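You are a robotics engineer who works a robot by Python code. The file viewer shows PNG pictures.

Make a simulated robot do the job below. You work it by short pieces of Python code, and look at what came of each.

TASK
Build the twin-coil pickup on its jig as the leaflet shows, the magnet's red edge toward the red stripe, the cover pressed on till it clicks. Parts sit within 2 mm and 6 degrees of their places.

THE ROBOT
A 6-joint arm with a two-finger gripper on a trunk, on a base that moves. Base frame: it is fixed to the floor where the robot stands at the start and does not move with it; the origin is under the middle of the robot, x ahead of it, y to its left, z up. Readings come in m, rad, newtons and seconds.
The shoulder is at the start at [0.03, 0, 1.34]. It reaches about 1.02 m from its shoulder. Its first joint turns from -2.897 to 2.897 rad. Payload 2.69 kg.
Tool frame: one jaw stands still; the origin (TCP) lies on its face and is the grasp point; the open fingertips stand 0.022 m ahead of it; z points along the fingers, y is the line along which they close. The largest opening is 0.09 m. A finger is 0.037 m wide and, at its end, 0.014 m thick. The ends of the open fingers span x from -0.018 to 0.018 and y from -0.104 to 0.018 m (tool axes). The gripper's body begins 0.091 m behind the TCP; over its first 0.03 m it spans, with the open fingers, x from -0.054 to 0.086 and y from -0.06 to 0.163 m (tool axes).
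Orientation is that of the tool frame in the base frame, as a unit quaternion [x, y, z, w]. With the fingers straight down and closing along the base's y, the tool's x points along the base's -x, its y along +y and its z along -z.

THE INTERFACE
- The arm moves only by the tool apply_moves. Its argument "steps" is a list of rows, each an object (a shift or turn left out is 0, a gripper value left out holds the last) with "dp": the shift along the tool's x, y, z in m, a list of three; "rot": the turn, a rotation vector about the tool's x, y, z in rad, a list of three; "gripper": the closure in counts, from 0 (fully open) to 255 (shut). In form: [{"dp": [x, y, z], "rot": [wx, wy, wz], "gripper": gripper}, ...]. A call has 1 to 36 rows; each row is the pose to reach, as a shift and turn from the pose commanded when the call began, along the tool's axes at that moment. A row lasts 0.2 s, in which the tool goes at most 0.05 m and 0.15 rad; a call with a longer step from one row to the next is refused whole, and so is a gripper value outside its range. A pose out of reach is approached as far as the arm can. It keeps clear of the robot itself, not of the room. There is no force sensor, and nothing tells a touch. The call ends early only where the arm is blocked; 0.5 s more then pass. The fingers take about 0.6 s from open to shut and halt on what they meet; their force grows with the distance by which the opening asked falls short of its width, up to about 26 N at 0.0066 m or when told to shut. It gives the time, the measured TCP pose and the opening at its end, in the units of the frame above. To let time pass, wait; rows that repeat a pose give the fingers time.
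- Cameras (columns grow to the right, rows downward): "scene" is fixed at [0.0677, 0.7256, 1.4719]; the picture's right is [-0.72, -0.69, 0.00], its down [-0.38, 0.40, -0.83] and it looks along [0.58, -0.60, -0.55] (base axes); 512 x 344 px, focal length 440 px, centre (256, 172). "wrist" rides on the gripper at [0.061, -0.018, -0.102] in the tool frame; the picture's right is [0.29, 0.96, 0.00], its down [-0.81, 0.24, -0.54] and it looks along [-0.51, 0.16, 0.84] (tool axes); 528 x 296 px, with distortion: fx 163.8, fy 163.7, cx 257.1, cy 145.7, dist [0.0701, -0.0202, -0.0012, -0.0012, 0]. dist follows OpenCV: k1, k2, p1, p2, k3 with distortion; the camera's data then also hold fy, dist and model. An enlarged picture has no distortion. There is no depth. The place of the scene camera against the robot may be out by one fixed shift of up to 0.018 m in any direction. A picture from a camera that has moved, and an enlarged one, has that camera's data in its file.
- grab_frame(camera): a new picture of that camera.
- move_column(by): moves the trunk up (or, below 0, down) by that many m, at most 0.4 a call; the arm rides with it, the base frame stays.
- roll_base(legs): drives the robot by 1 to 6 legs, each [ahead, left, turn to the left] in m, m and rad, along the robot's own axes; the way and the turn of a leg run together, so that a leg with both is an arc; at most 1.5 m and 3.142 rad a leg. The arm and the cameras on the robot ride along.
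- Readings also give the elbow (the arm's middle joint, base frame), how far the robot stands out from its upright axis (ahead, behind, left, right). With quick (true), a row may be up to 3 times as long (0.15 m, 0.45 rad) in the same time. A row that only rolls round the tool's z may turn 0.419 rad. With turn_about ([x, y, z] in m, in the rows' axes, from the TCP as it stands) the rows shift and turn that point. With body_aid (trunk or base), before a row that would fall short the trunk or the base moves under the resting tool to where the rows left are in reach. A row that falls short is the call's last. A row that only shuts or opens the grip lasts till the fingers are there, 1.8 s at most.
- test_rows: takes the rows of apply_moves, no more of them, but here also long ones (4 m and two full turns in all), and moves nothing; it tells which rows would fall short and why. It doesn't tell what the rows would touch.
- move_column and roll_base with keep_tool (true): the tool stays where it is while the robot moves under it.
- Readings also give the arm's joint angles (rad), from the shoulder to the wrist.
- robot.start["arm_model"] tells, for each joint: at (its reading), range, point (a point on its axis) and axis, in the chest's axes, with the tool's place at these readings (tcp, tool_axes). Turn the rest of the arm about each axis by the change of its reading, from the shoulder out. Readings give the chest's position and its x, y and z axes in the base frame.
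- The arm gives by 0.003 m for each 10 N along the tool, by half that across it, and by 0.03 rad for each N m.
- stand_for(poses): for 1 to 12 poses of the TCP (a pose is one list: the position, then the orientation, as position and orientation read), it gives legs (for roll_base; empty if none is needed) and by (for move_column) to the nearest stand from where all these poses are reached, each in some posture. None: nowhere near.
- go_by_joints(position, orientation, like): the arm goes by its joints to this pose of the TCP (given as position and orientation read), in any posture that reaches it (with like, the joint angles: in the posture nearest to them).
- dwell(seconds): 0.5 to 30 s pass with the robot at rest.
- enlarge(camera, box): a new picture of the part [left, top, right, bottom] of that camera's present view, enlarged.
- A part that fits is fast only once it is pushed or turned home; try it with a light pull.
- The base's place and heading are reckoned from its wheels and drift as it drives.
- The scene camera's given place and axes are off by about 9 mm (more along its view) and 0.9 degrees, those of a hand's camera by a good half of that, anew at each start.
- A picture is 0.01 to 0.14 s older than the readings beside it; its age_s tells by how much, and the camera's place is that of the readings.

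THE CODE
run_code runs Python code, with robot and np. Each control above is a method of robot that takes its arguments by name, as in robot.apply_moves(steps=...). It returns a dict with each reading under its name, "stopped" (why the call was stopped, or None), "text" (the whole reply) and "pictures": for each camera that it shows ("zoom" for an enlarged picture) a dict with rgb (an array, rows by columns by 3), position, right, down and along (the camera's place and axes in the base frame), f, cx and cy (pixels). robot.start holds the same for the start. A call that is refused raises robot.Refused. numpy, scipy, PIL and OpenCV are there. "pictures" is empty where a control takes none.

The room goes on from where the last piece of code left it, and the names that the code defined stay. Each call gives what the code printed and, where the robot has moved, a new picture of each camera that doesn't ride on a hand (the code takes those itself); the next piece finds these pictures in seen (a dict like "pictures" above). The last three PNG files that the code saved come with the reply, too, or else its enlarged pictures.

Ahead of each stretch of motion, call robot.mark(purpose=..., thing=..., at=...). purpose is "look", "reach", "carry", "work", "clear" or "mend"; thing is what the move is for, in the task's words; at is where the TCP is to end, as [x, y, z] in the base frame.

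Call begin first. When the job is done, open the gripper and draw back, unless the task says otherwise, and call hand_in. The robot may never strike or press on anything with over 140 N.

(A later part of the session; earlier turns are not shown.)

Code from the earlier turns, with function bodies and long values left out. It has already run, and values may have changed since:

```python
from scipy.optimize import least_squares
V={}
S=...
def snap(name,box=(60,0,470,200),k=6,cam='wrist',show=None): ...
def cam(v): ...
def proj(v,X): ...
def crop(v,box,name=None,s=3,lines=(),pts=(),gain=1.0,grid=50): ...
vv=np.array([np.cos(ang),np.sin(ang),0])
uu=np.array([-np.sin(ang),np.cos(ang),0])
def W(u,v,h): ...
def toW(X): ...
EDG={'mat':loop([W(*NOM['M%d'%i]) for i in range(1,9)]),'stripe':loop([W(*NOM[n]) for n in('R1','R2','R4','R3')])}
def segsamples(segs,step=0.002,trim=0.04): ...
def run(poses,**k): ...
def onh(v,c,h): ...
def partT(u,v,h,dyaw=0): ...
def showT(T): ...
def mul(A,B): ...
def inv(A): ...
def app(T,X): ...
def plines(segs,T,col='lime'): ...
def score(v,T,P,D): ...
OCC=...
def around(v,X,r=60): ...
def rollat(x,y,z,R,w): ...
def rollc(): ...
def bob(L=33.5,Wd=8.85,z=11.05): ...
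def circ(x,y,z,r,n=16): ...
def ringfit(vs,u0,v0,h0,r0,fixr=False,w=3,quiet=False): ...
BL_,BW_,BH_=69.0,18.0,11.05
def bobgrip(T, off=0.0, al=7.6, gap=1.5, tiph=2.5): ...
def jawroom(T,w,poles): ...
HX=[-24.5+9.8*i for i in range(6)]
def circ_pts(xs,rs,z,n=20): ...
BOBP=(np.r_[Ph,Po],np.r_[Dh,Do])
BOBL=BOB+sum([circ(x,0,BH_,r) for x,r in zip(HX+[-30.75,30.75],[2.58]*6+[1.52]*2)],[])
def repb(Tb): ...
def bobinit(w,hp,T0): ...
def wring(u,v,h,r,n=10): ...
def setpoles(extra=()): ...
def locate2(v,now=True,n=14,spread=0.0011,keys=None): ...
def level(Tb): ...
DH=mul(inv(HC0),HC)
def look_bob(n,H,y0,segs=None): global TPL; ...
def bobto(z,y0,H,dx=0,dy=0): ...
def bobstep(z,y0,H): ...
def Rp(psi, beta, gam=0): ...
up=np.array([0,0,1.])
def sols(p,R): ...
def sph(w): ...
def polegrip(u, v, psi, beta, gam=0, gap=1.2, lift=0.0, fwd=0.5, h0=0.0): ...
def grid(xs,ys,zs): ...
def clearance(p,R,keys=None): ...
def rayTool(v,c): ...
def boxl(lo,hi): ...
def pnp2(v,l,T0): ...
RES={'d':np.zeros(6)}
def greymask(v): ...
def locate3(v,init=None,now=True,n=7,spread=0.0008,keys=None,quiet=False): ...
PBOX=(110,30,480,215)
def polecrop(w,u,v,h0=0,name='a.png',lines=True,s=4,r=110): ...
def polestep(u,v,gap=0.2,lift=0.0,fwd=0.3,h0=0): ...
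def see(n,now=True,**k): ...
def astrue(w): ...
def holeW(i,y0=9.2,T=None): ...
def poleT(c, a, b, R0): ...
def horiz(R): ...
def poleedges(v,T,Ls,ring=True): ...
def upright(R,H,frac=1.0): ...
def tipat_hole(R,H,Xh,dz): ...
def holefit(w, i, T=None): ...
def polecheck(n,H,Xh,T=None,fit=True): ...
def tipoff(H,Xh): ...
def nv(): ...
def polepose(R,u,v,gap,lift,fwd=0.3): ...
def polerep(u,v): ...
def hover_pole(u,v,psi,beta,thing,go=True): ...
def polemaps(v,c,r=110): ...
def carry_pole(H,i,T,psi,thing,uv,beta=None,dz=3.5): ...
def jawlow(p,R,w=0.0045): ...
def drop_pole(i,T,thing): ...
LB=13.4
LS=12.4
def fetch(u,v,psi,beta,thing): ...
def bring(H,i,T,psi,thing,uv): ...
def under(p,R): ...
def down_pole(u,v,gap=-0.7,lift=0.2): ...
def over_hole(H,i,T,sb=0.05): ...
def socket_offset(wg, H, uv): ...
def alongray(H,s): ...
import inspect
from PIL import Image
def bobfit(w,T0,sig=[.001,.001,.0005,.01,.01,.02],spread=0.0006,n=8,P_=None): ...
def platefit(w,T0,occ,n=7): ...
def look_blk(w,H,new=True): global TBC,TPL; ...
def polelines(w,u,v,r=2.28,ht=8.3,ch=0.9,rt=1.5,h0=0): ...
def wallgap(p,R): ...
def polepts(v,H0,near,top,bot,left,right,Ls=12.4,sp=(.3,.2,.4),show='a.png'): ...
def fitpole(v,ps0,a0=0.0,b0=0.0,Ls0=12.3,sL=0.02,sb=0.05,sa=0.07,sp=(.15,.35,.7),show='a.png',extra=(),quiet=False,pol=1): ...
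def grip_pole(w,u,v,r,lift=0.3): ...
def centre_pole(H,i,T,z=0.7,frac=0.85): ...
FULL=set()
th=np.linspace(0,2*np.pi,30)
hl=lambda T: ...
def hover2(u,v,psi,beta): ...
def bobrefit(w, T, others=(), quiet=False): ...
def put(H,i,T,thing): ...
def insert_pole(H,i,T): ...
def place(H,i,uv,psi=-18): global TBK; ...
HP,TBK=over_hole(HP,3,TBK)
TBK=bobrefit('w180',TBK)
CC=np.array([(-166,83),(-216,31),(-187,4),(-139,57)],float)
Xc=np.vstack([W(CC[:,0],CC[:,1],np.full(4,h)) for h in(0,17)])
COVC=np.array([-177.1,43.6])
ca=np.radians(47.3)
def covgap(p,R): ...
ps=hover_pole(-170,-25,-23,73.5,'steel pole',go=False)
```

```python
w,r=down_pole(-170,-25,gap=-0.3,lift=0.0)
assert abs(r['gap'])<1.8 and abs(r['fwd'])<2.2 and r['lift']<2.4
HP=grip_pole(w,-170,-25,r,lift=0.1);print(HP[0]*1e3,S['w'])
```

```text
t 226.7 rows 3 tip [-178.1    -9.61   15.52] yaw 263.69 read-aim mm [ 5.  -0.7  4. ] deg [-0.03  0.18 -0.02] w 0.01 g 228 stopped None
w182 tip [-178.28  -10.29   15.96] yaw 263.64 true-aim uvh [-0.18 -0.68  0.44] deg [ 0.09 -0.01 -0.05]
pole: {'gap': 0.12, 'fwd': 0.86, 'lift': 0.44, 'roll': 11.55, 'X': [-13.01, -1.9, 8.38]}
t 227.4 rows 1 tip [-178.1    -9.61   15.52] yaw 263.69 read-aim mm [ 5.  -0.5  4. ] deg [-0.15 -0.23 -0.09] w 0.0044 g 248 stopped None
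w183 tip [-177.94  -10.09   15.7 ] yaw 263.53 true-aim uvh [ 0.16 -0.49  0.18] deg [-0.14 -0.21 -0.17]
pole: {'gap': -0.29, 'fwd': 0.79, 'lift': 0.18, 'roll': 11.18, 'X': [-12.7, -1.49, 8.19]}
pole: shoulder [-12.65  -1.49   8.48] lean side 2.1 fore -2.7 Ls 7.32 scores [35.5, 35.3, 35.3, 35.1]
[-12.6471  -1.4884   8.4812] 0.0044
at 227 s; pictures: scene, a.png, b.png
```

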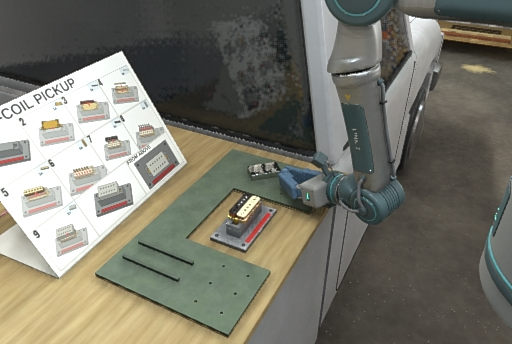

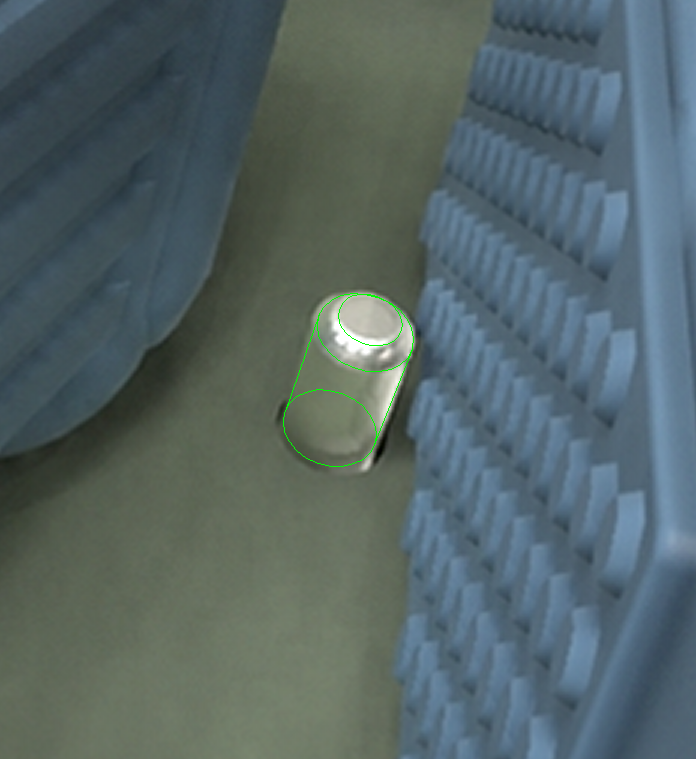

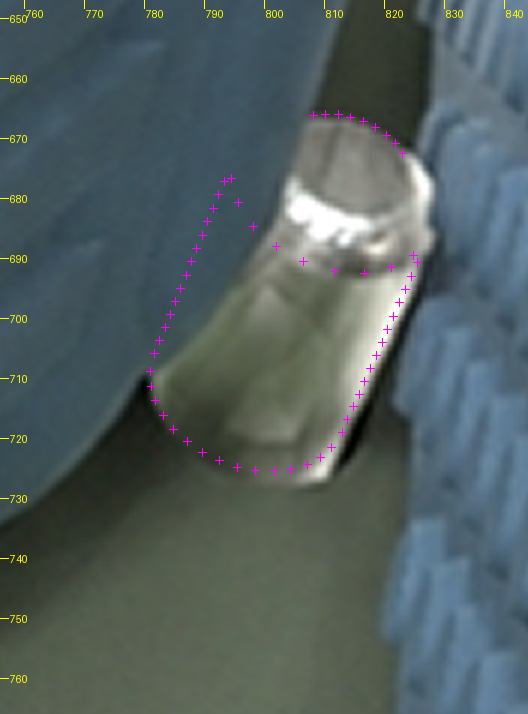

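```python
HP=place(HP,4,(-170,-25),psi=-20)
```

```text
min clearances {'fix': 9, 'mov': 10, 'body': 24, 'white': 77, 'cam': 124, 'wrist': 56} end {'fix': 6, 'mov': 6, 'body': 38, 'white': 73, 'cam': 138, 'wrist': 69}
every row is in reach
t 229.9 rows 10 tip [ 7.46 24.57 71.27] yaw 266.46 read-aim mm [ 3.5 -0.8  4.5] deg [0.17 0.06 0.17] w 0.0044 g 248 stopped None
w184 tip [ 7.92 23.34 70.97] yaw 266.47 true-aim uvh [ 0.47 -1.22 -0.29] deg [-0.12  0.11  0.01]
pole: shoulder [-12.7   -1.35   8.34] lean side 1.3 fore -1.5 Ls 12.40 scores [47.9, 47.9, 47.9, 47.9]
bobbin moved [ 0.04 -0.11 -0.31] pts 36 contrast 0.25
tip - hole [ 0.81 -1.49  3.68] lean [-1.8  0.9] w 0.0044
t 230.6 rows 1 tip [ 7.12 24.84 68.39] yaw 266.47 read-aim mm [ 4.9 -1.9  4. ] deg [0.06 0.14 0.32] w 0.0044 g 248 stopped None
w185 tip [ 6.4  25.34 67.67] yaw 266.57 true-aim uvh [-0.72  0.5  -0.72] deg [0.07 0.02 0.1 ]
pole: shoulder [-12.71  -1.34   8.35] lean side 1.5 fore -1.6 Ls 12.40 scores [42.6, 42.6, 42.5, 42.5]
bobbin moved [-0.    0.06  0.09] pts 35 contrast 0.25
tip - hole [-0.65  0.4   0.39] lean [-2.  1.] w 0.0044
offset [-0.653   0.4011  0.3936]
at 231 s; pictures: scene, a.png
```

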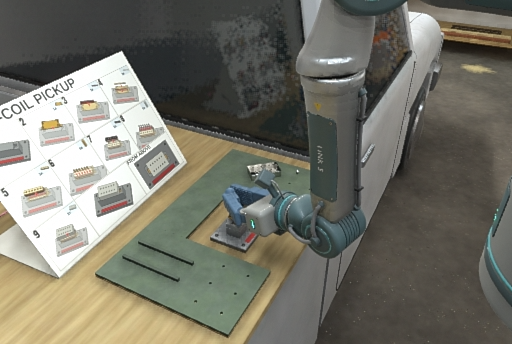

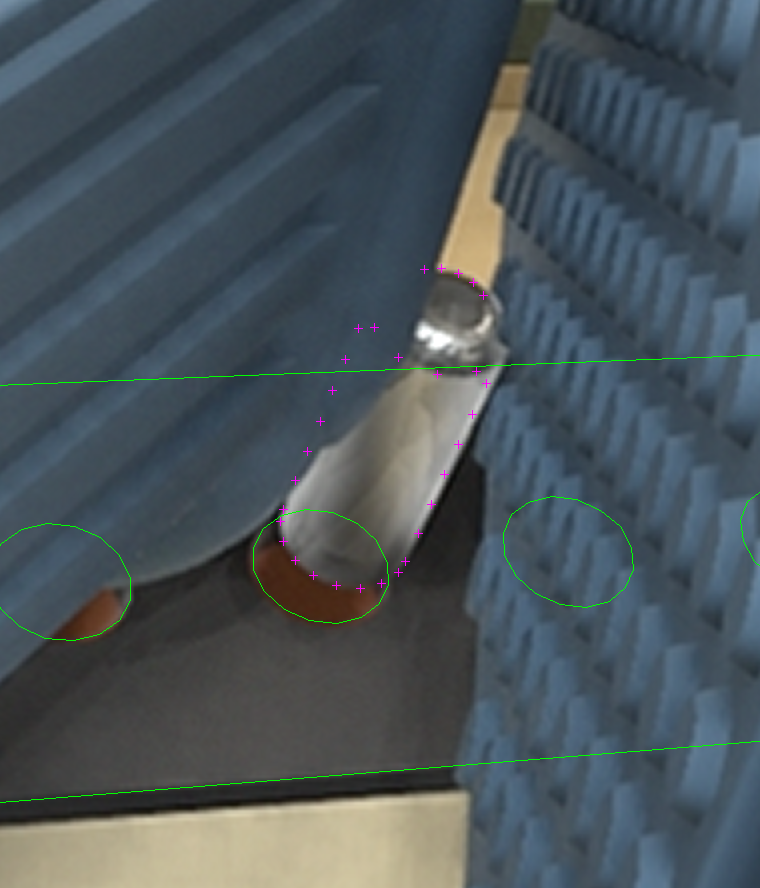

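```python
run([(S['p']+uu*0.00055-vv*0.00035+up*0.0003,S['R'],None)]);HP,TBK=over_hole(HP,4,TBK);d=tipoff(HP,holeW(4,T=TBK))
if np.hypot(*d[:2])<0.65: print(put(HP,4,TBK,'steel pole'))
```

```text
t 230.9 rows 1 tip [ 6.95 24.99 67.97] yaw 266.57 read-aim mm [ 5.1 -1.6  4.5] deg [0.06 0.07 0.22] w 0.0044 g 248 stopped None
w186 tip [ 6.61 25.62 68.1 ] yaw 266.58 true-aim uvh [-0.34  0.63  0.12] deg [-0. -0.  0.]
pole: shoulder [-12.75  -1.3    8.36] lean side 1.7 fore -1.2 Ls 12.40 scores [43.5, 43.5, 43.5, 43.5]
bobbin moved [0.08 0.   0.1 ] pts 36 contrast 0.27
tip - hole [-0.52  0.78  0.78] lean [-2.   0.5] w 0.0044
at 231 s; pictures: scene, a.png
```

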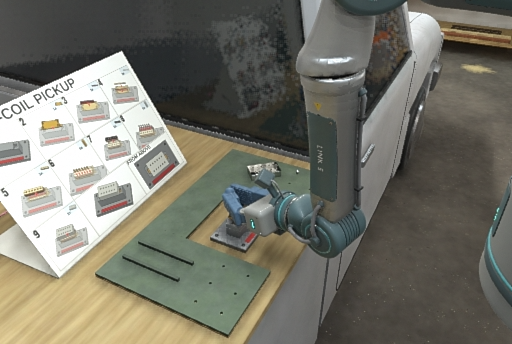

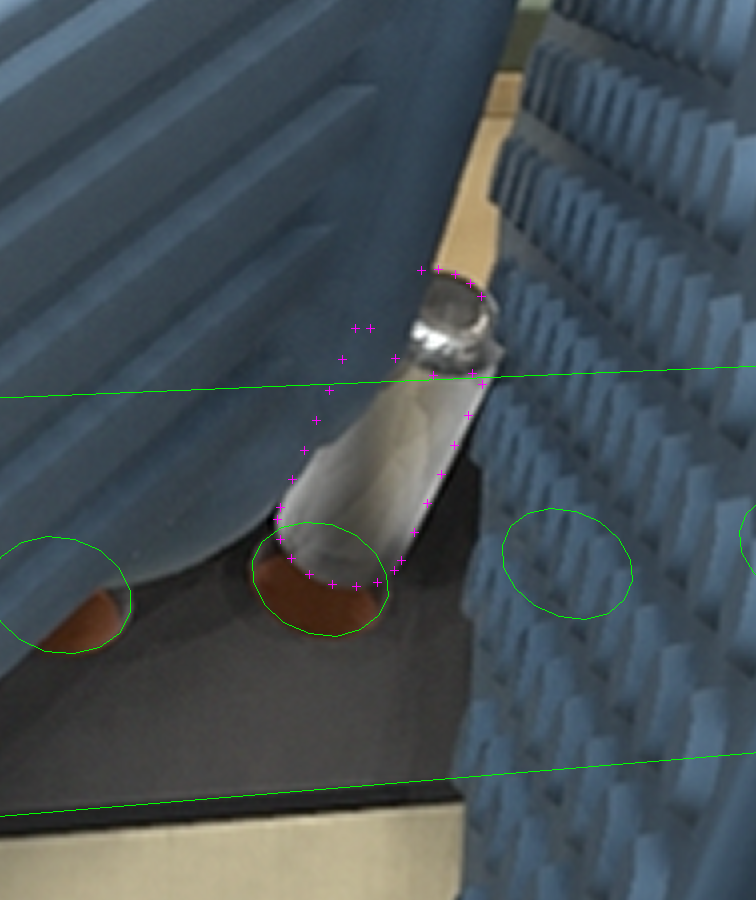

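```python
run([(S['p']+uu*0.0005-vv*0.00075,S['R'],None)]);HP,TBK=over_hole(HP,4,TBK);d=tipoff(HP,holeW(4,T=TBK))
if np.hypot(*d[:2])<0.65: print(put(HP,4,TBK,'steel pole'))
```

```text
t 231.5 rows 1 tip [ 7.11 24.87 68.1 ] yaw 266.58 read-aim mm [ 3.7 -0.1  4.6] deg [ 0.1   0.07 -0.04] w 0.0044 g 248 stopped None
w187 tip [ 7.73 25.55 67.58] yaw 266.56 true-aim uvh [ 0.62  0.68 -0.51] deg [-0.01  0.   -0.02]
pole: shoulder [-12.74  -1.3    8.36] lean side 1.6 fore -1.3 Ls 12.40 scores [43.3, 43.3, 43.3, 43.2]
bobbin moved [ 0.06  0.05 -0.16] pts 31 contrast 0.28
tip - hole [0.61 0.65 0.26] lean [-2.   0.6] w 0.0044
at 232 s; pictures: scene, a.png
```

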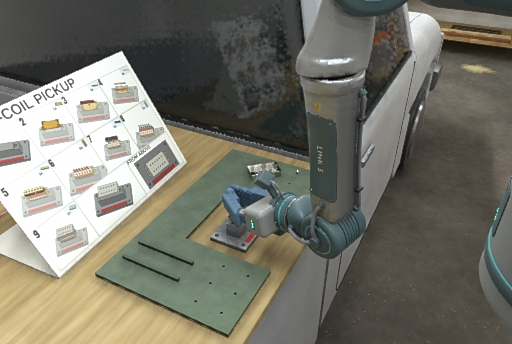

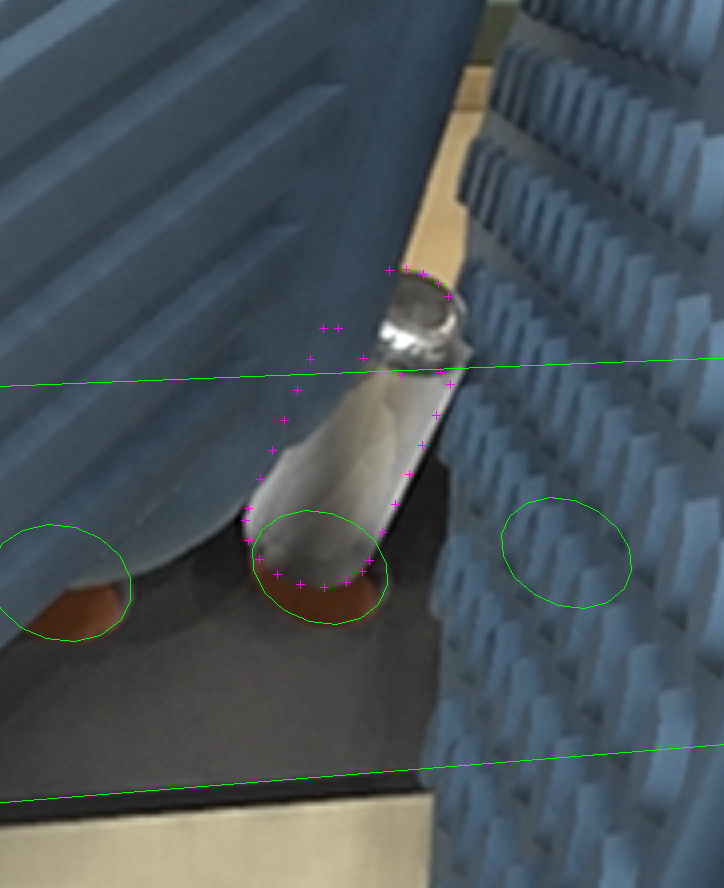

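```python
def put2(H,i,T,thing,gain=0.9):
    Xh=holeW(i,T=T);R1=S['R'];d=tipoff(H,Xh);depth=min(3.8,(jawlow(tipat_hole(R1,H,Xh,0),R1,0.01)-Xh[2])*1e3-0.3);e=(1-gain)*1e-3*(d[0]*uu+d[1]*vv)
    run([(tipat_hole(R1,H,Xh,-0.6)+e,R1,None),(tipat_hole(R1,H,Xh,-depth)+e,R1,None)]);w=see(nv(),quiet=True,now=False);Tp=mul((V[w]['p'],V[w]['R']),H);d=toW(app(Tp,[0,0,-LB*1e-3]))-toW(Xh);print('depth asked %.1f'%depth,'tip - hole',np.round(d,2),'w',S['w'])
    crop(w,around(w,np.array([Tp[0],Xh]),70),'b.png',s=4,gain=1.6,grid=None,pts=poleedges(w,Tp,LS)[0][::2],lines=plines(BOBL,mul(T,inv(DH))))
    x,Tq=fitpole(w,np.r_[H[0][0],-0.0012,H[0][2]],Ls0=LB+d[2],sL=0.3,sp=(.5,.15,.3),sb=0.03,show=None);slip=x[0]-H[0][0]*1e3;print('slip %.2f'%slip)
    if d[2]<-2.4 and np.hypot(*d[:2])<1.8 and abs(slip)<0.9: drop_pole(i,T,thing);FULL.add(i);return True
    print('NOT RELEASED');return False
print(put2(HP,4,TBK,'steel pole'))
```

```text
t 232.2 rows 2 tip [ 7.18 24.97 63.52] yaw 266.56 read-aim mm [ 3.5 -1.4  4.2] deg [0.05 0.08 0.24] w 0.0044 g 248 stopped None
w188 tip [ 7.28 23.95 64.52] yaw 266.59 true-aim uvh [ 0.1  -1.02  1.  ] deg [0.   0.   0.03]
depth asked 3.8 tip - hole [ 0.16 -0.96 -2.8 ] w 0.0044
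pole: shoulder [-12.72  -1.3    8.33] lean side 1.8 fore -0.8 Ls 10.69 scores [36.8, 36.5, 36.5, 36.4]
slip 0.02
t 232.9 rows 1 tip [ 7.18 24.97 63.52] yaw 266.56 read-aim mm [ 2.4 -0.4  5.4] deg [-0.04  0.09  0.17] w 0.0102 g 228 stopped None
w189 tip [ 7.45 24.47 63.9 ] yaw 266.57 true-aim uvh [ 0.27 -0.49  0.38] deg [ 0.06 -0.04  0.01]
True
at 233 s; pictures: scene, b.png, c.png
```

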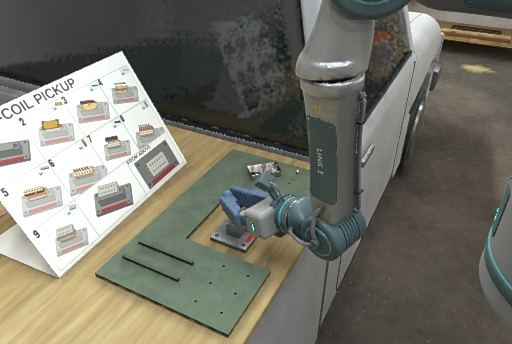

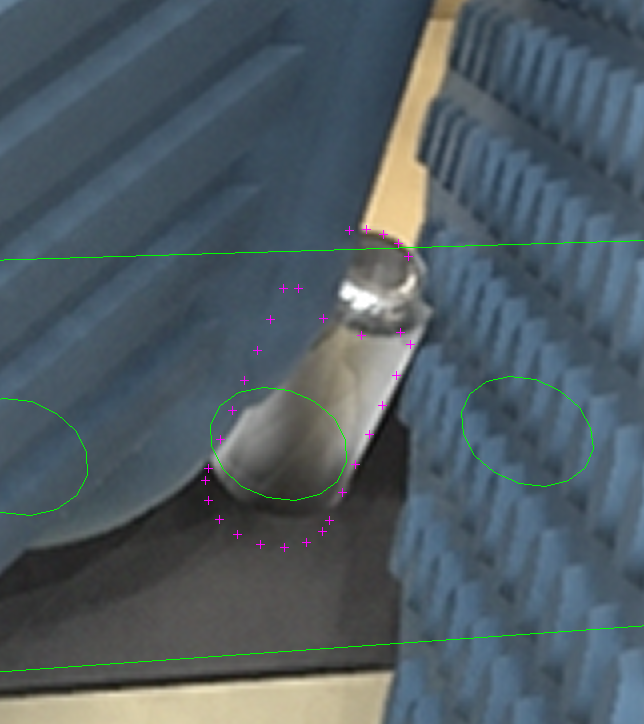

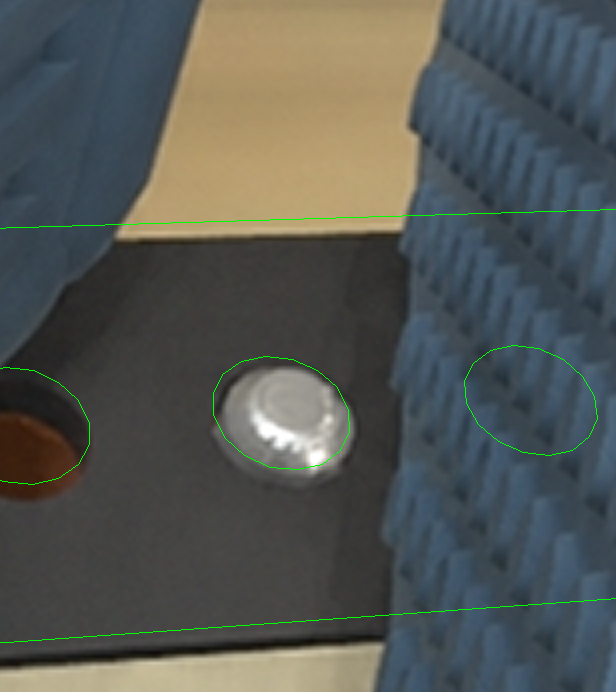

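```python
TBK=bobrefit('w189',TBK)
def toplines(T,i,hs=(0,),col='lime'):
    c=np.array([HX[i],0,BH_]);return [(app(T,(c+np.c_[r*np.cos(th),r*np.sin(th),np.full(30,h+dz)])*1e-3),col) for h in hs for r,dz in((1.55,0),)]+[(app(T,(c+np.c_[2.6*np.cos(th),2.6*np.sin(th),np.zeros(30)])*1e-3),'red')]
T180=bobrefit('w180',(TBK[0]+vv*0.0008,TBK[1]))
ims=[np.array(crop(v_,around(v_,np.array([holeW(i,T=T_)]),32),None,s=10,gain=1.5,grid=None,lines=toplines(T_,i)).resize((640,640))) for v_,T_,i in(('w180',T180,3),('w189',TBK,4))]
Image.fromarray(np.hstack(ims)).save('a.png')
r=robot.enlarge(camera='scene',box=[205,180,290,237]);Image.fromarray(r['pictures']['zoom']['rgb']).resize((1024,688),Image.BICUBIC).save('c.png')
```

```text
bobbin moved [ 0.13 -0.52  0.1 ] pts 30 contrast 0.31
too few rim points
at 233 s; pictures: a.png, c.png
```

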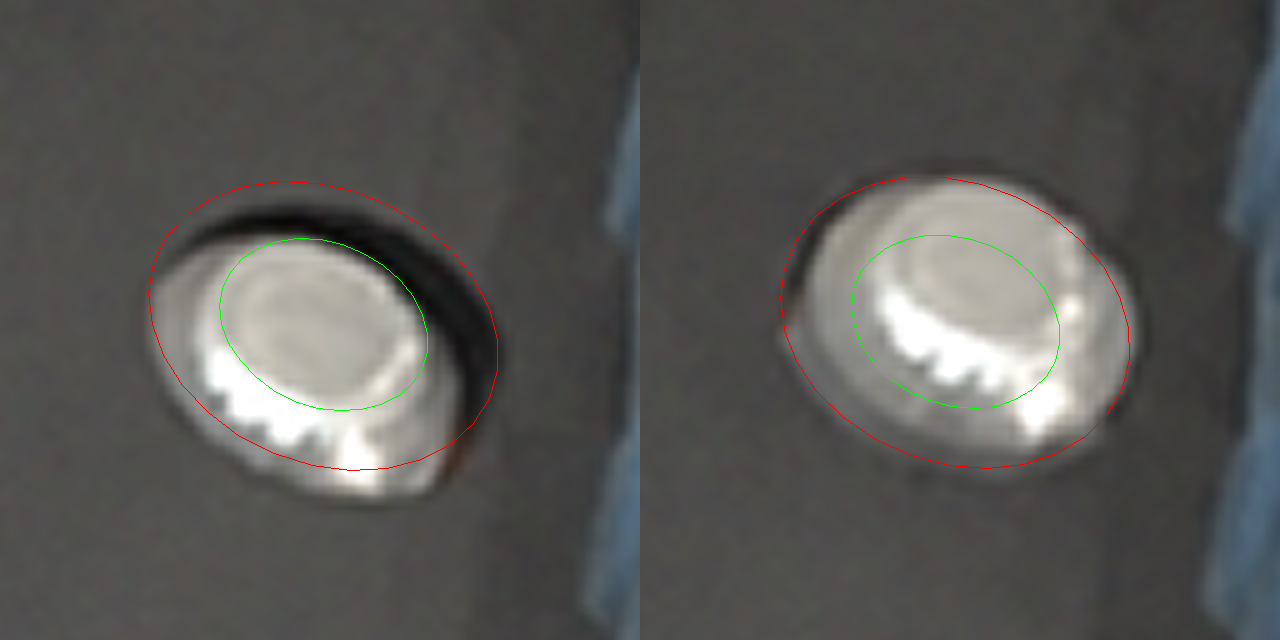

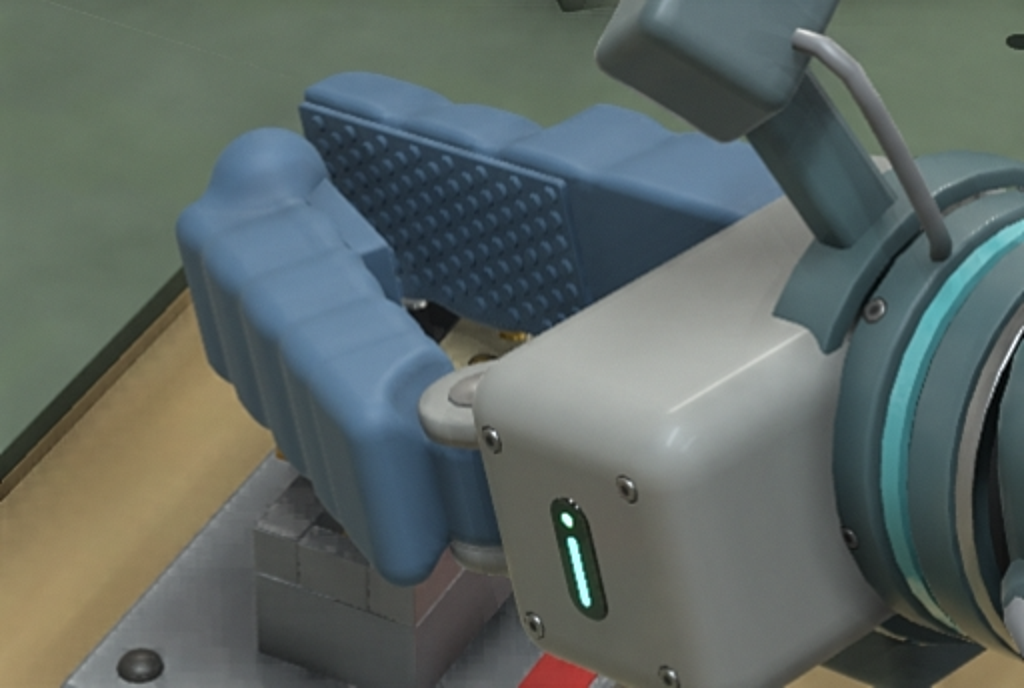

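```python
w='w%d'%nv();snap(w,PBOX);locate3(w,now=False,quiet=True)
ims=[np.array(crop(v_,around(v_,np.array([holeW(i,T=TBK)]),36),None,s=6,gain=1.5,grid=None).resize((420,420))) for v_,i in(('w155',0),('w165',1),('w172',2),('w180',3),('w189',4),(w,4))]
Image.fromarray(np.vstack([np.hstack(ims[:3]),np.hstack(ims[3:])])).save('a.png')
```

```text
w190 tip [ 7.45 24.47 63.91] yaw 266.57 true-aim uvh [ 0. -0.  0.] deg [ 0.  0. -0.]
at 233 s; pictures: a.png
```

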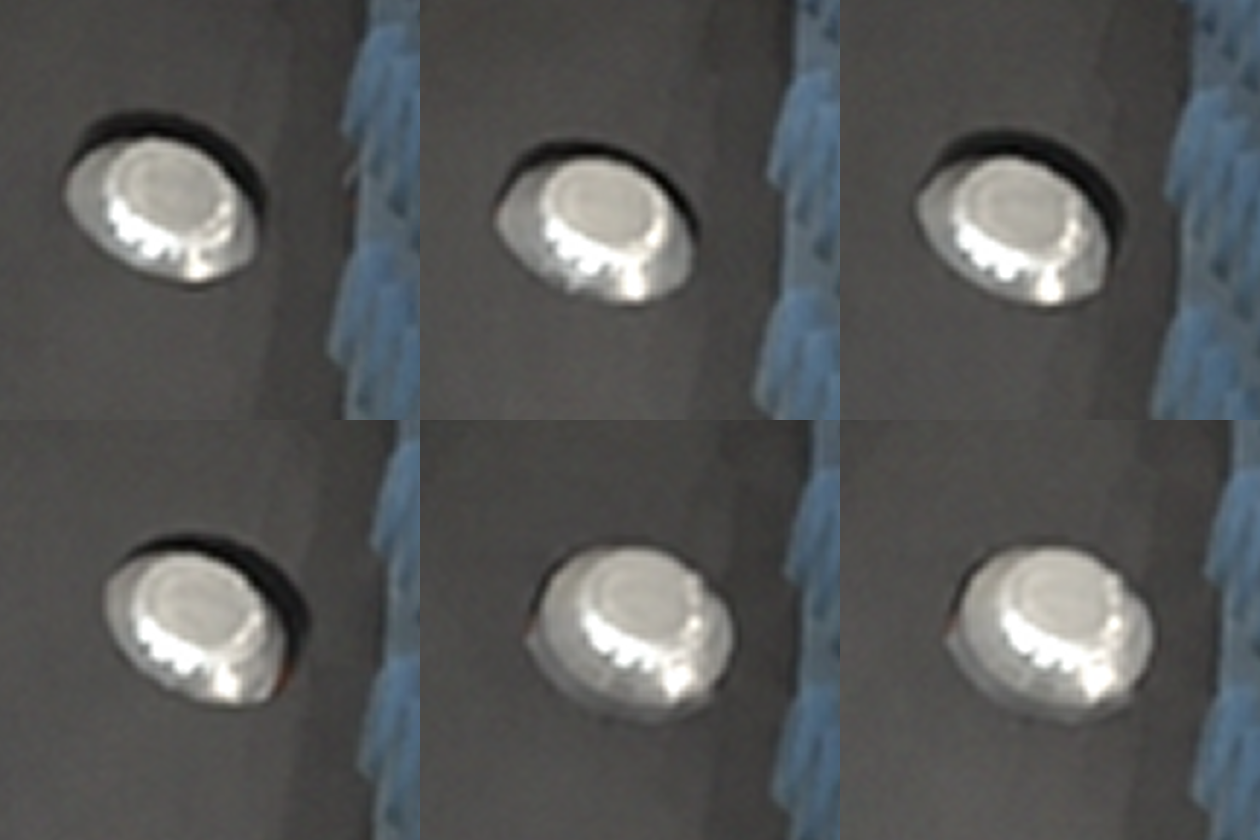

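```python
ps=hover_pole(-215,-25,-26,72,'steel pole',go=False);print([covgap(p,R) for p,R,g in ps])
if min(covgap(p,R) for p,R,g in ps)>6: w=hover2(-215,-25,-26,72);print(S['r']['joint angles'])
r=robot.enlarge(camera='scene',box=[205,180,290,237]);Image.fromarray(r['pictures']['zoom']['rgb']).resize((1024,688),Image.BICUBIC).save('c.png')
```

```text
min clearances {'fix': 3, 'mov': 4, 'body': 2, 'white': 79, 'cam': 102, 'wrist': 35} end {'fix': -3, 'mov': -1, 'body': -3, 'white': 921, 'cam': 96, 'wrist': 29}
every row is in reach
[135.6, 112.9, 91.8, 74.4, 57.3, 40.7, 27.8, 22.7, 18.5, 17.5]
min clearances {'fix': 3, 'mov': 4, 'body': 2, 'white': 79, 'cam': 102, 'wrist': 35} end {'fix': -3, 'mov': -1, 'body': -3, 'white': 921, 'cam': 96, 'wrist': 29}
every row is in reach
wall 18.2
min clearances {'fix': 3, 'mov': 4, 'body': 2, 'white': 79, 'cam': 102, 'wrist': 35} end {'fix': -3, 'mov': -1, 'body': -3, 'white': 921, 'cam': 96, 'wrist': 29}
every row is in reach
t 235.2 rows 10 tip [-226.4   -11.16   25.98] yaw 260.47 read-aim mm [ 3.7 -0.7  4.7] deg [-0.11 -0.12  0.1 ] w 0.0102 g 228 stopped None
   {'n': 255, 'inl': 253, 'med': 0.06, 'sd': array([0.12, 0.18, 0.38, 1.09, 0.64, 0.46])} vs reading [ 1.4 -5.6 -1.8  0.3 -3.1  0.5]
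w191 tip [-226.67  -11.07   27.49] yaw 260.56 true-aim uvh [-0.27  0.09  1.51] deg [-0.2  -0.13  0.09]
pole: {'gap': 2.64, 'fwd': 0.09, 'lift': 12.01, 'roll': 23.4, 'X': [-24.51, -4.42, 11.34]}
[-0.171, 1.41, 0.0, 2.007, -2.824, 1.524, 0.089]
at 235 s; pictures: scene, a.png, c.png
```

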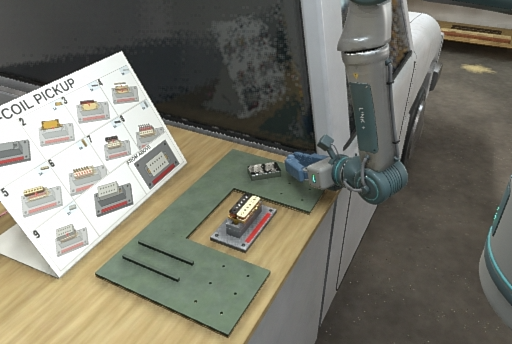

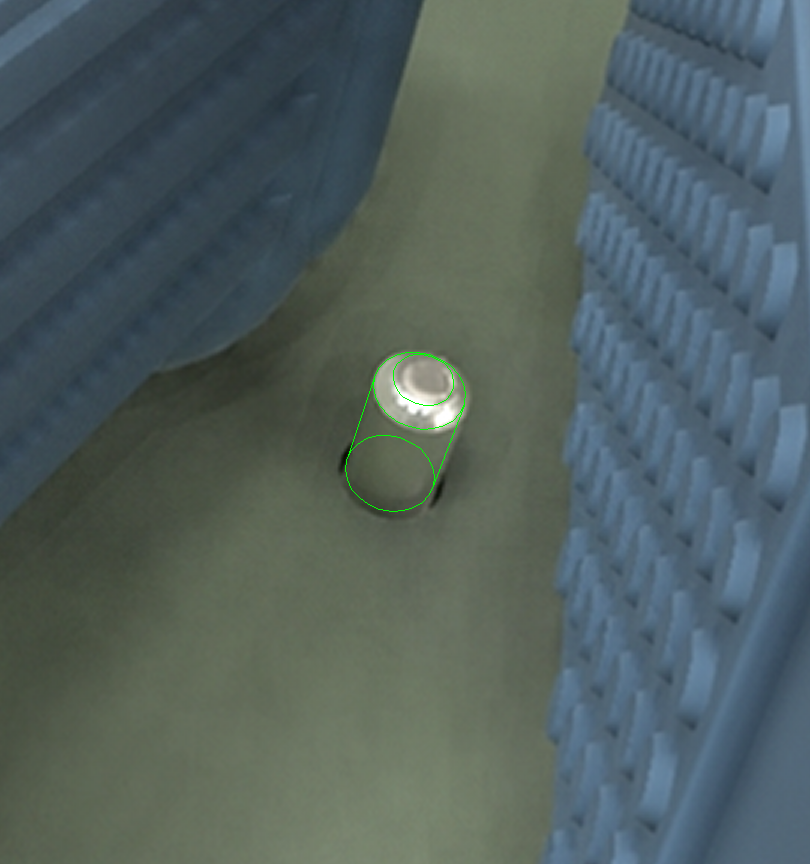

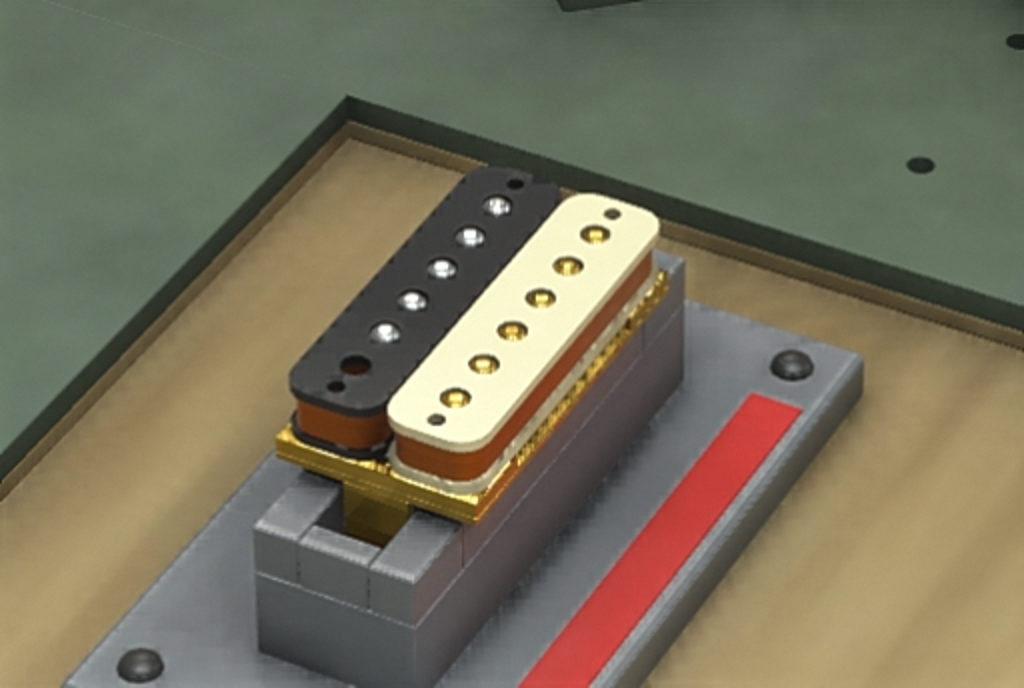

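```python
w,r=down_pole(-215,-25,gap=-0.3,lift=0.1)
assert abs(r['gap'])<1.8 and abs(r['fwd'])<2.2 and r['lift']<2.4
HP=grip_pole(w,-215,-25,r,lift=0.1);print(HP[0]*1e3,S['w'])
```

```text
t 236.0 rows 3 tip [-223.94   -9.97   15.59] yaw 260.56 read-aim mm [ 3.8 -0.4  3.9] deg [-0.05 -0.05  0.01] w 0.0102 g 228 stopped None
w192 tip [-224.32  -10.5    16.01] yaw 260.41 true-aim uvh [-0.38 -0.53  0.42] deg [ 0.04 -0.02 -0.15]
pole: {'gap': 0.23, 'fwd': 0.6, 'lift': 0.52, 'roll': 11.91, 'X': [-13.43, -2.01, 8.33]}
t 236.9 rows 1 tip [-223.94   -9.97   15.59] yaw 260.56 read-aim mm [ 3.1 -0.5  4.6] deg [-0.    0.52  0.01] w 0.0039 g 248 stopped None
w193 tip [-224.11  -10.87   16.06] yaw 260.38 true-aim uvh [-0.17 -0.9   0.48] deg [ 0.55  0.09 -0.18]
pole: {'gap': 0.22, 'fwd': 1.07, 'lift': 0.6, 'roll': 12.1, 'X': [-13.46, -2.0, 8.87]}
pole: shoulder [-13.44  -1.41   8.89] lean side 3.8 fore -1.4 Ls 7.31 scores [30.1, 30.1, 30.1, 30.0]
[-13.4406  -1.412    8.8871] 0.0039
at 237 s; pictures: scene, a.png, b.png
```

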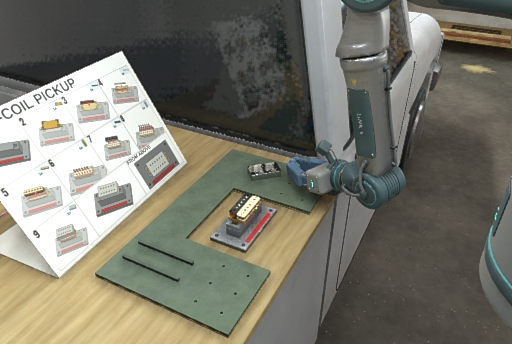

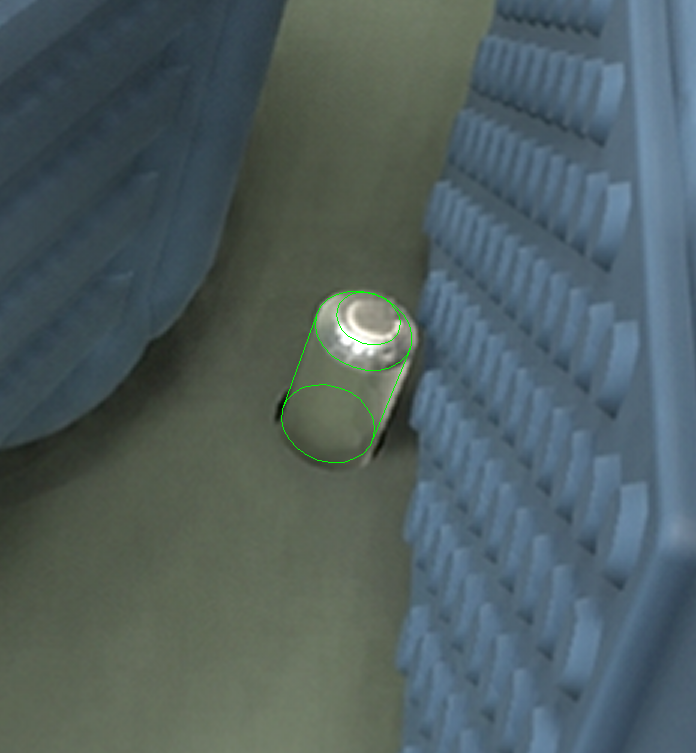

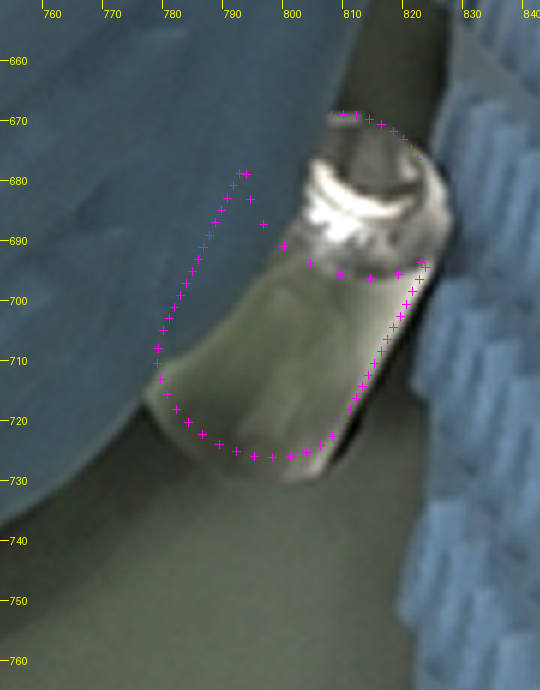

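```python
robot.mark(purpose='carry',thing='steel pole',at=[float(x) for x in tipat_hole(S['R'],HP,holeW(5,T=TBK),-3.5)])
run([(S['p']+up*0.0035,S['R'],None)]);w=see(nv(),quiet=True);r=polerep(-215,-25)
x,Tp=fitpole(w,np.r_[HP[0][0],-0.0013,HP[0][2]],a0=0.04,Ls0=7.3+r['lift']-0.6,sL=0.4,sp=(.3,.15,.4),show='b.png',pol=0)
bx=around(w,app(Tp,np.array([[0,0,0],[0,0,-0.0125]])),32)
Image.fromarray(np.hstack([np.array(crop(v_,bx,None,s=6,gain=1.5,grid=10)) for v_ in('w193',w)])).save('a.png')
```

```text
t 237.6 rows 1 tip [-224.11  -10.87   19.56] yaw 260.38 read-aim mm [ 4.3 -1.6  2. ] deg [-0.03 -0.03  0.13] w 0.0039 g 248 stopped None
w194 tip [-223.91  -12.26   17.8 ] yaw 260.42 true-aim uvh [ 0.2  -1.38 -1.76] deg [0.02 0.02 0.04]
pole: {'gap': 0.66, 'fwd': 2.4, 'lift': 2.34, 'roll': 13.85, 'X': [-14.69, -2.44, 10.69]}
pole: shoulder [-13.33  -1.41   8.96] lean side -0.3 fore 2.5 Ls 8.79 scores [26.9, 26.9, 26.8, 26.5]
at 238 s; pictures: scene, b.png, a.png
```

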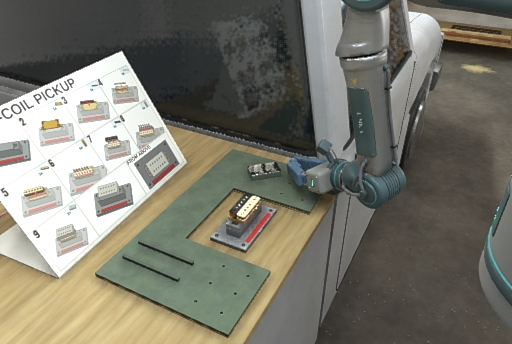

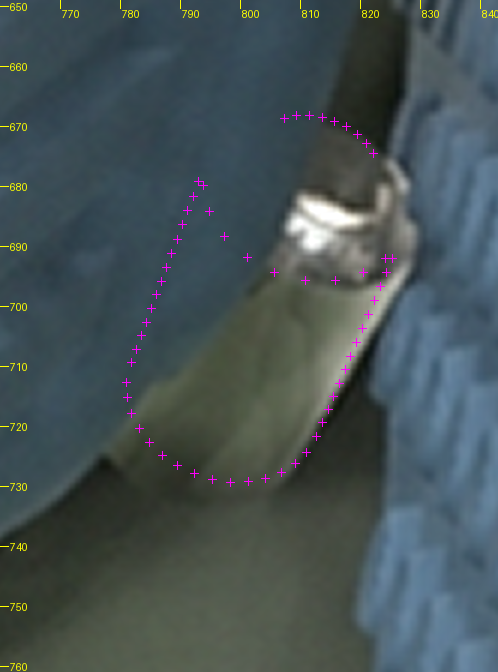

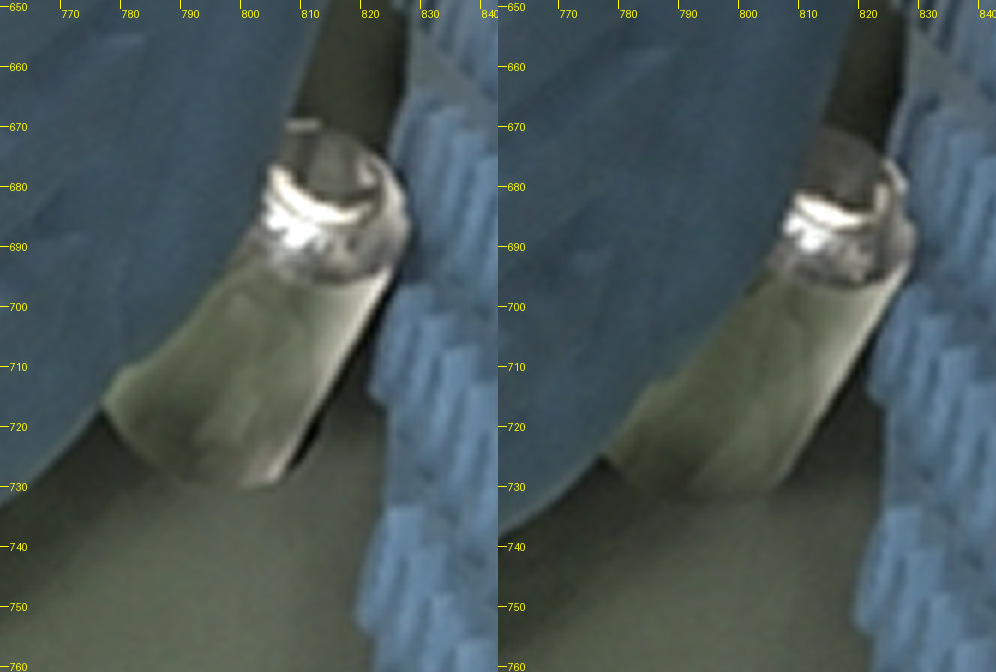

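```python
R1=Rp(-26,73.7,0.8);p=polepose(R1,-215,-25,0.0,-0.2,0.3);print(under(p,R1),sols(p,R1)[:1])
robot.mark(purpose='mend',thing='steel pole',at=[float(x) for x in p])
run([(polepose(S['R'],-215,-25,0.2,1.3,1.2),S['R'],228),(p,R1,228)])
w=see(nv(),now=False,quiet=True)
with astrue(w): r=polerep(-215,-25)
polecrop(w,-215,-25,s=3,r=110)
```

```text
{'boxmax': (-6.5, [-156.0, -107.0]), 'boxseen': (8.8, [-163.0, -109.0]), 'white': (109.7, [-260.0, -155.0]), 'ring': (19.3, [-139.0, -118.0]), 'mov': (6.1, [-150.0, -26.0])} [([-0.18, 1.47, 1.96, -2.81, 1.56, 0.08], 0.05)]
t 238.2 rows 2 tip [-224.03  -10.14   15.32] yaw 260.70 read-aim mm [ 5.7 -0.3  5.5] deg [ 0.03 -0.22  0.31] w 0.0099 g 228 stopped None
w195 tip [-225.66   -8.2    13.87] yaw 260.87 true-aim uvh [-1.63  1.94 -1.45] deg [0.01 0.37 0.17]
pole: {'gap': 0.62, 'fwd': -2.13, 'lift': -1.65, 'roll': 9.28, 'X': [-11.78, -2.4, 4.88]}
at 238 s; pictures: scene, a.png
```

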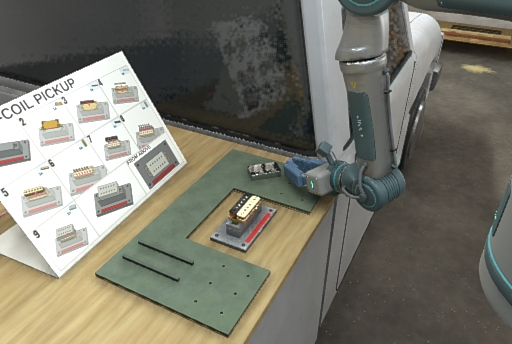

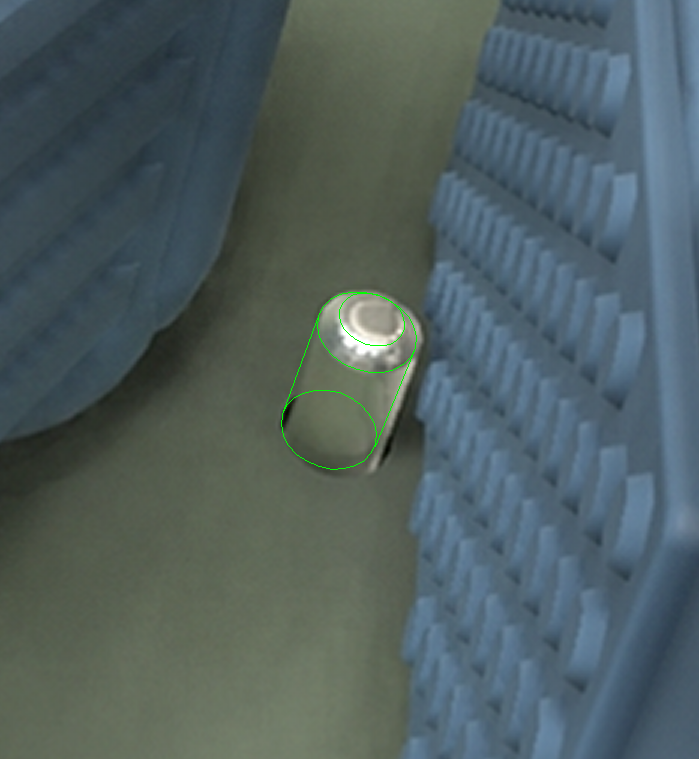

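```python
def px(c,l,t,s): return np.array(c,float)/s+[l,t]
D149=px([(260,180),(346,225),(433,271),(521,318),(611,366),(702,414),(358,143),(441,186),(524,229),(608,273),(693,317),(780,362)],676,220,2.5)
D173=px([(266,219),(355,274),(447,329),(540,386),(634,444),(731,502),(365,155),(450,206),(537,258),(624,310),(714,363),(805,418)],722,264,2.2)
D1=px([(662,1127),(653,996),(643,861),(633,722),(623,577),(612,426)],250,422,4.5)
def covT(x): return partT(x[0],x[1],0,x[2])
def discs(x): return np.array([(a,s*x[4],x[3]) for s in(1,-1) for a in np.array(HX)[::-1]*x[5]])*1e-3
def f(x):
    X=app(covT(x),discs(x));return np.r_[(proj('w149',X)-D149).ravel(),(proj('w173',X)-D173).ravel(),(proj('w1',X[:6])-D1).ravel()]
r_=least_squares(f,[-177,43.6,47.3,17,9.2,1.0]);print(np.round(r_.x,3),np.round(r_.fun,1));xc=r_.x;TCV=covT(xc);print(showT(TCV))
C149=px([(95,153),(321,77),(922,387),(766,513)],676,220,2.5);C173=px([(94,199),(322,67),(948,437),(802,634)],722,264,2.2)
for v_,C_ in(('w149',C149),('w173',C173)):
    print(v_,[np.round(app(inv(TCV),W(*onh(v_,c,xc[3])))*1e3,2).tolist() for c in C_])
print('bottom',np.round(app(inv(TCV),W(*onh('w149',px((70,317),676,220,2.5),0)))*1e3,2),np.round(app(inv(TCV),W(*onh('w173',px((718,768),722,264,2.2),0)))*1e3,2))
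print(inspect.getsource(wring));print(type(BOBP),BOBP[0].shape,type(BOBL));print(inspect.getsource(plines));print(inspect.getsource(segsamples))
```

```text
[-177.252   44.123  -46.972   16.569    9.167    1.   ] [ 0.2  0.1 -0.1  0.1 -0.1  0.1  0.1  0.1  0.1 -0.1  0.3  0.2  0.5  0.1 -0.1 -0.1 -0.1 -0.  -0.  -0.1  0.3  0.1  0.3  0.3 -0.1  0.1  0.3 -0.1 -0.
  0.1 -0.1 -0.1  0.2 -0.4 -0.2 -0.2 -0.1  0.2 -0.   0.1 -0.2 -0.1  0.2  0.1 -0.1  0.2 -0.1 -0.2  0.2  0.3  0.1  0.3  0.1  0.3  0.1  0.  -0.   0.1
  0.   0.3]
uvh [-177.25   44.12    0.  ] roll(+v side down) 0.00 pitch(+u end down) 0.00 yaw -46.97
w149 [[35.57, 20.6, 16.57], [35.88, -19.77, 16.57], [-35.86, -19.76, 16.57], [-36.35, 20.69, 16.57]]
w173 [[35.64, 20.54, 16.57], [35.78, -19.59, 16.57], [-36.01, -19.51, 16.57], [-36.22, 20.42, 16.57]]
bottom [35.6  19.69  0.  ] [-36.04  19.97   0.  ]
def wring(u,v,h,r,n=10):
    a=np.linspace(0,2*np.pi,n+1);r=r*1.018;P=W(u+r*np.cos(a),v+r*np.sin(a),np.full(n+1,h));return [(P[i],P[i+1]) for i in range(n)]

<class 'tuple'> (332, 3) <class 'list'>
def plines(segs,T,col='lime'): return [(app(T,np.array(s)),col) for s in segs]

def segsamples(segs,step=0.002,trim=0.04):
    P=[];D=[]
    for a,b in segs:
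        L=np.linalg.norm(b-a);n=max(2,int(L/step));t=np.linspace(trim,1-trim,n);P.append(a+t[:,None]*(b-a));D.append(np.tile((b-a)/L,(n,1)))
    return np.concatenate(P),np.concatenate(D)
at 238 s; pictures: none, as the robot has not moved
```

```python
CH_=16.55;CL_=71.7;CW_=39.7
def lring(x,y,z,r,n=10):
    a=np.linspace(0,2*np.pi,n+1);r=r*1.018;P=np.c_[x+r*np.cos(a),y+r*np.sin(a),np.full(n+1,z)]*1e-3;return [(P[i],P[i+1]) for i in range(n)]
def covsegs(rd=2.2): return sum([lring(a,s*9.17,CH_,rd) for a in HX for s in(1,-1)],[])
for rd in(2.0,2.1,2.2,2.3,2.4,2.5):
    P,D=segsamples(covsegs(rd),0.0008);print(rd,[round(float(score(v_,mul(inv(TCV),cam(v_)),P,D)),1) for v_ in('w149','w173','w181')])
```

```text
2.0 [101.1, 113.4, 94.2]
2.1 [100.8, 113.9, 94.8]
2.2 [99.2, 113.1, 94.7]
2.3 [96.0, 110.4, 93.9]
2.4 [90.2, 102.5, 88.8]
2.5 [81.4, 86.0, 78.5]
at 238 s; pictures: none, as the robot has not moved
```

```python
a_,b_=CL_/2,CW_/2
COVTOP=[(np.array(p_)*1e-3,np.array(q_)*1e-3) for p_,q_ in[((a_,-b_,CH_),(-a_,-b_,CH_)),((a_,b_,CH_),(a_,-b_,CH_)),((-a_,b_,CH_),(-a_,-b_,CH_))]]
COVD=covsegs(2.15)
EDG['cover']=[(app(TCV,a),app(TCV,b)) for a,b in COVD+COVTOP];OCC['cover']=(TCV,np.array([-a_+.3,-b_+.3,0]),np.array([a_-.3,b_-.3,CH_-.3]))
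RES['d']=np.array([0.6,-4.8,-0.7,0.6,-2.6,0.3])*1e-3
for v_ in('w193','w194','w195'):
    locate3(v_,now=False,n=9)
    with astrue(v_): r=polerep(-215,-25)
w='w195';polecrop(w,-215,-25,s=3,r=110);m=V[w];crop(w,(300,100,1500,1000),'b.png',s=0.9,gain=1.2,grid=None,pts=m['mp'][::4])
```

```text
{'n': 572, 'inl': 564, 'med': 0.1, 'sd': array([0.08, 0.04, 0.08, 0.32, 0.37, 0.38])} vs reading [ 0.8 -4.9 -0.7 -0.4 -4.3  0.4]
w193 tip [-224.31  -10.39   15.85] yaw 260.39 true-aim uvh [-0.37 -0.41  0.27] deg [ 0.56  0.14 -0.17]
pole: {'gap': 0.18, 'fwd': 0.54, 'lift': 0.39, 'roll': 11.91, 'X': [-13.43, -1.96, 8.31]}
   {'n': 579, 'inl': 575, 'med': 0.11, 'sd': array([0.08, 0.04, 0.08, 0.33, 0.37, 0.37])} vs reading [-0.7 -3.7 -0.3  0.1 -2.5 -1.3]
w194 tip [-224.22  -10.91   17.39] yaw 260.39 true-aim uvh [-0.11 -0.03 -2.17] deg [0.07 0.04 0.01]
pole: {'gap': 0.33, 'fwd': 1.05, 'lift': 1.93, 'roll': 13.46, 'X': [-14.75, -2.11, 9.29]}
   {'n': 569, 'inl': 558, 'med': 0.13, 'sd': array([0.09, 0.04, 0.1 , 0.39, 0.41, 0.38])} vs reading [  1.3  -7.9  -2.1 -21.   -8.7   7.5]
w195 tip [-224.68   -9.34   15.71] yaw 260.42 true-aim uvh [-0.65  0.8   0.39] deg [ 0.68  0.97 -0.29]
pole: {'gap': 0.07, 'fwd': -0.63, 'lift': 0.21, 'roll': 11.44, 'X': [-13.38, -1.85, 6.98]}
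at 238 s; pictures: a.png, b.png
```

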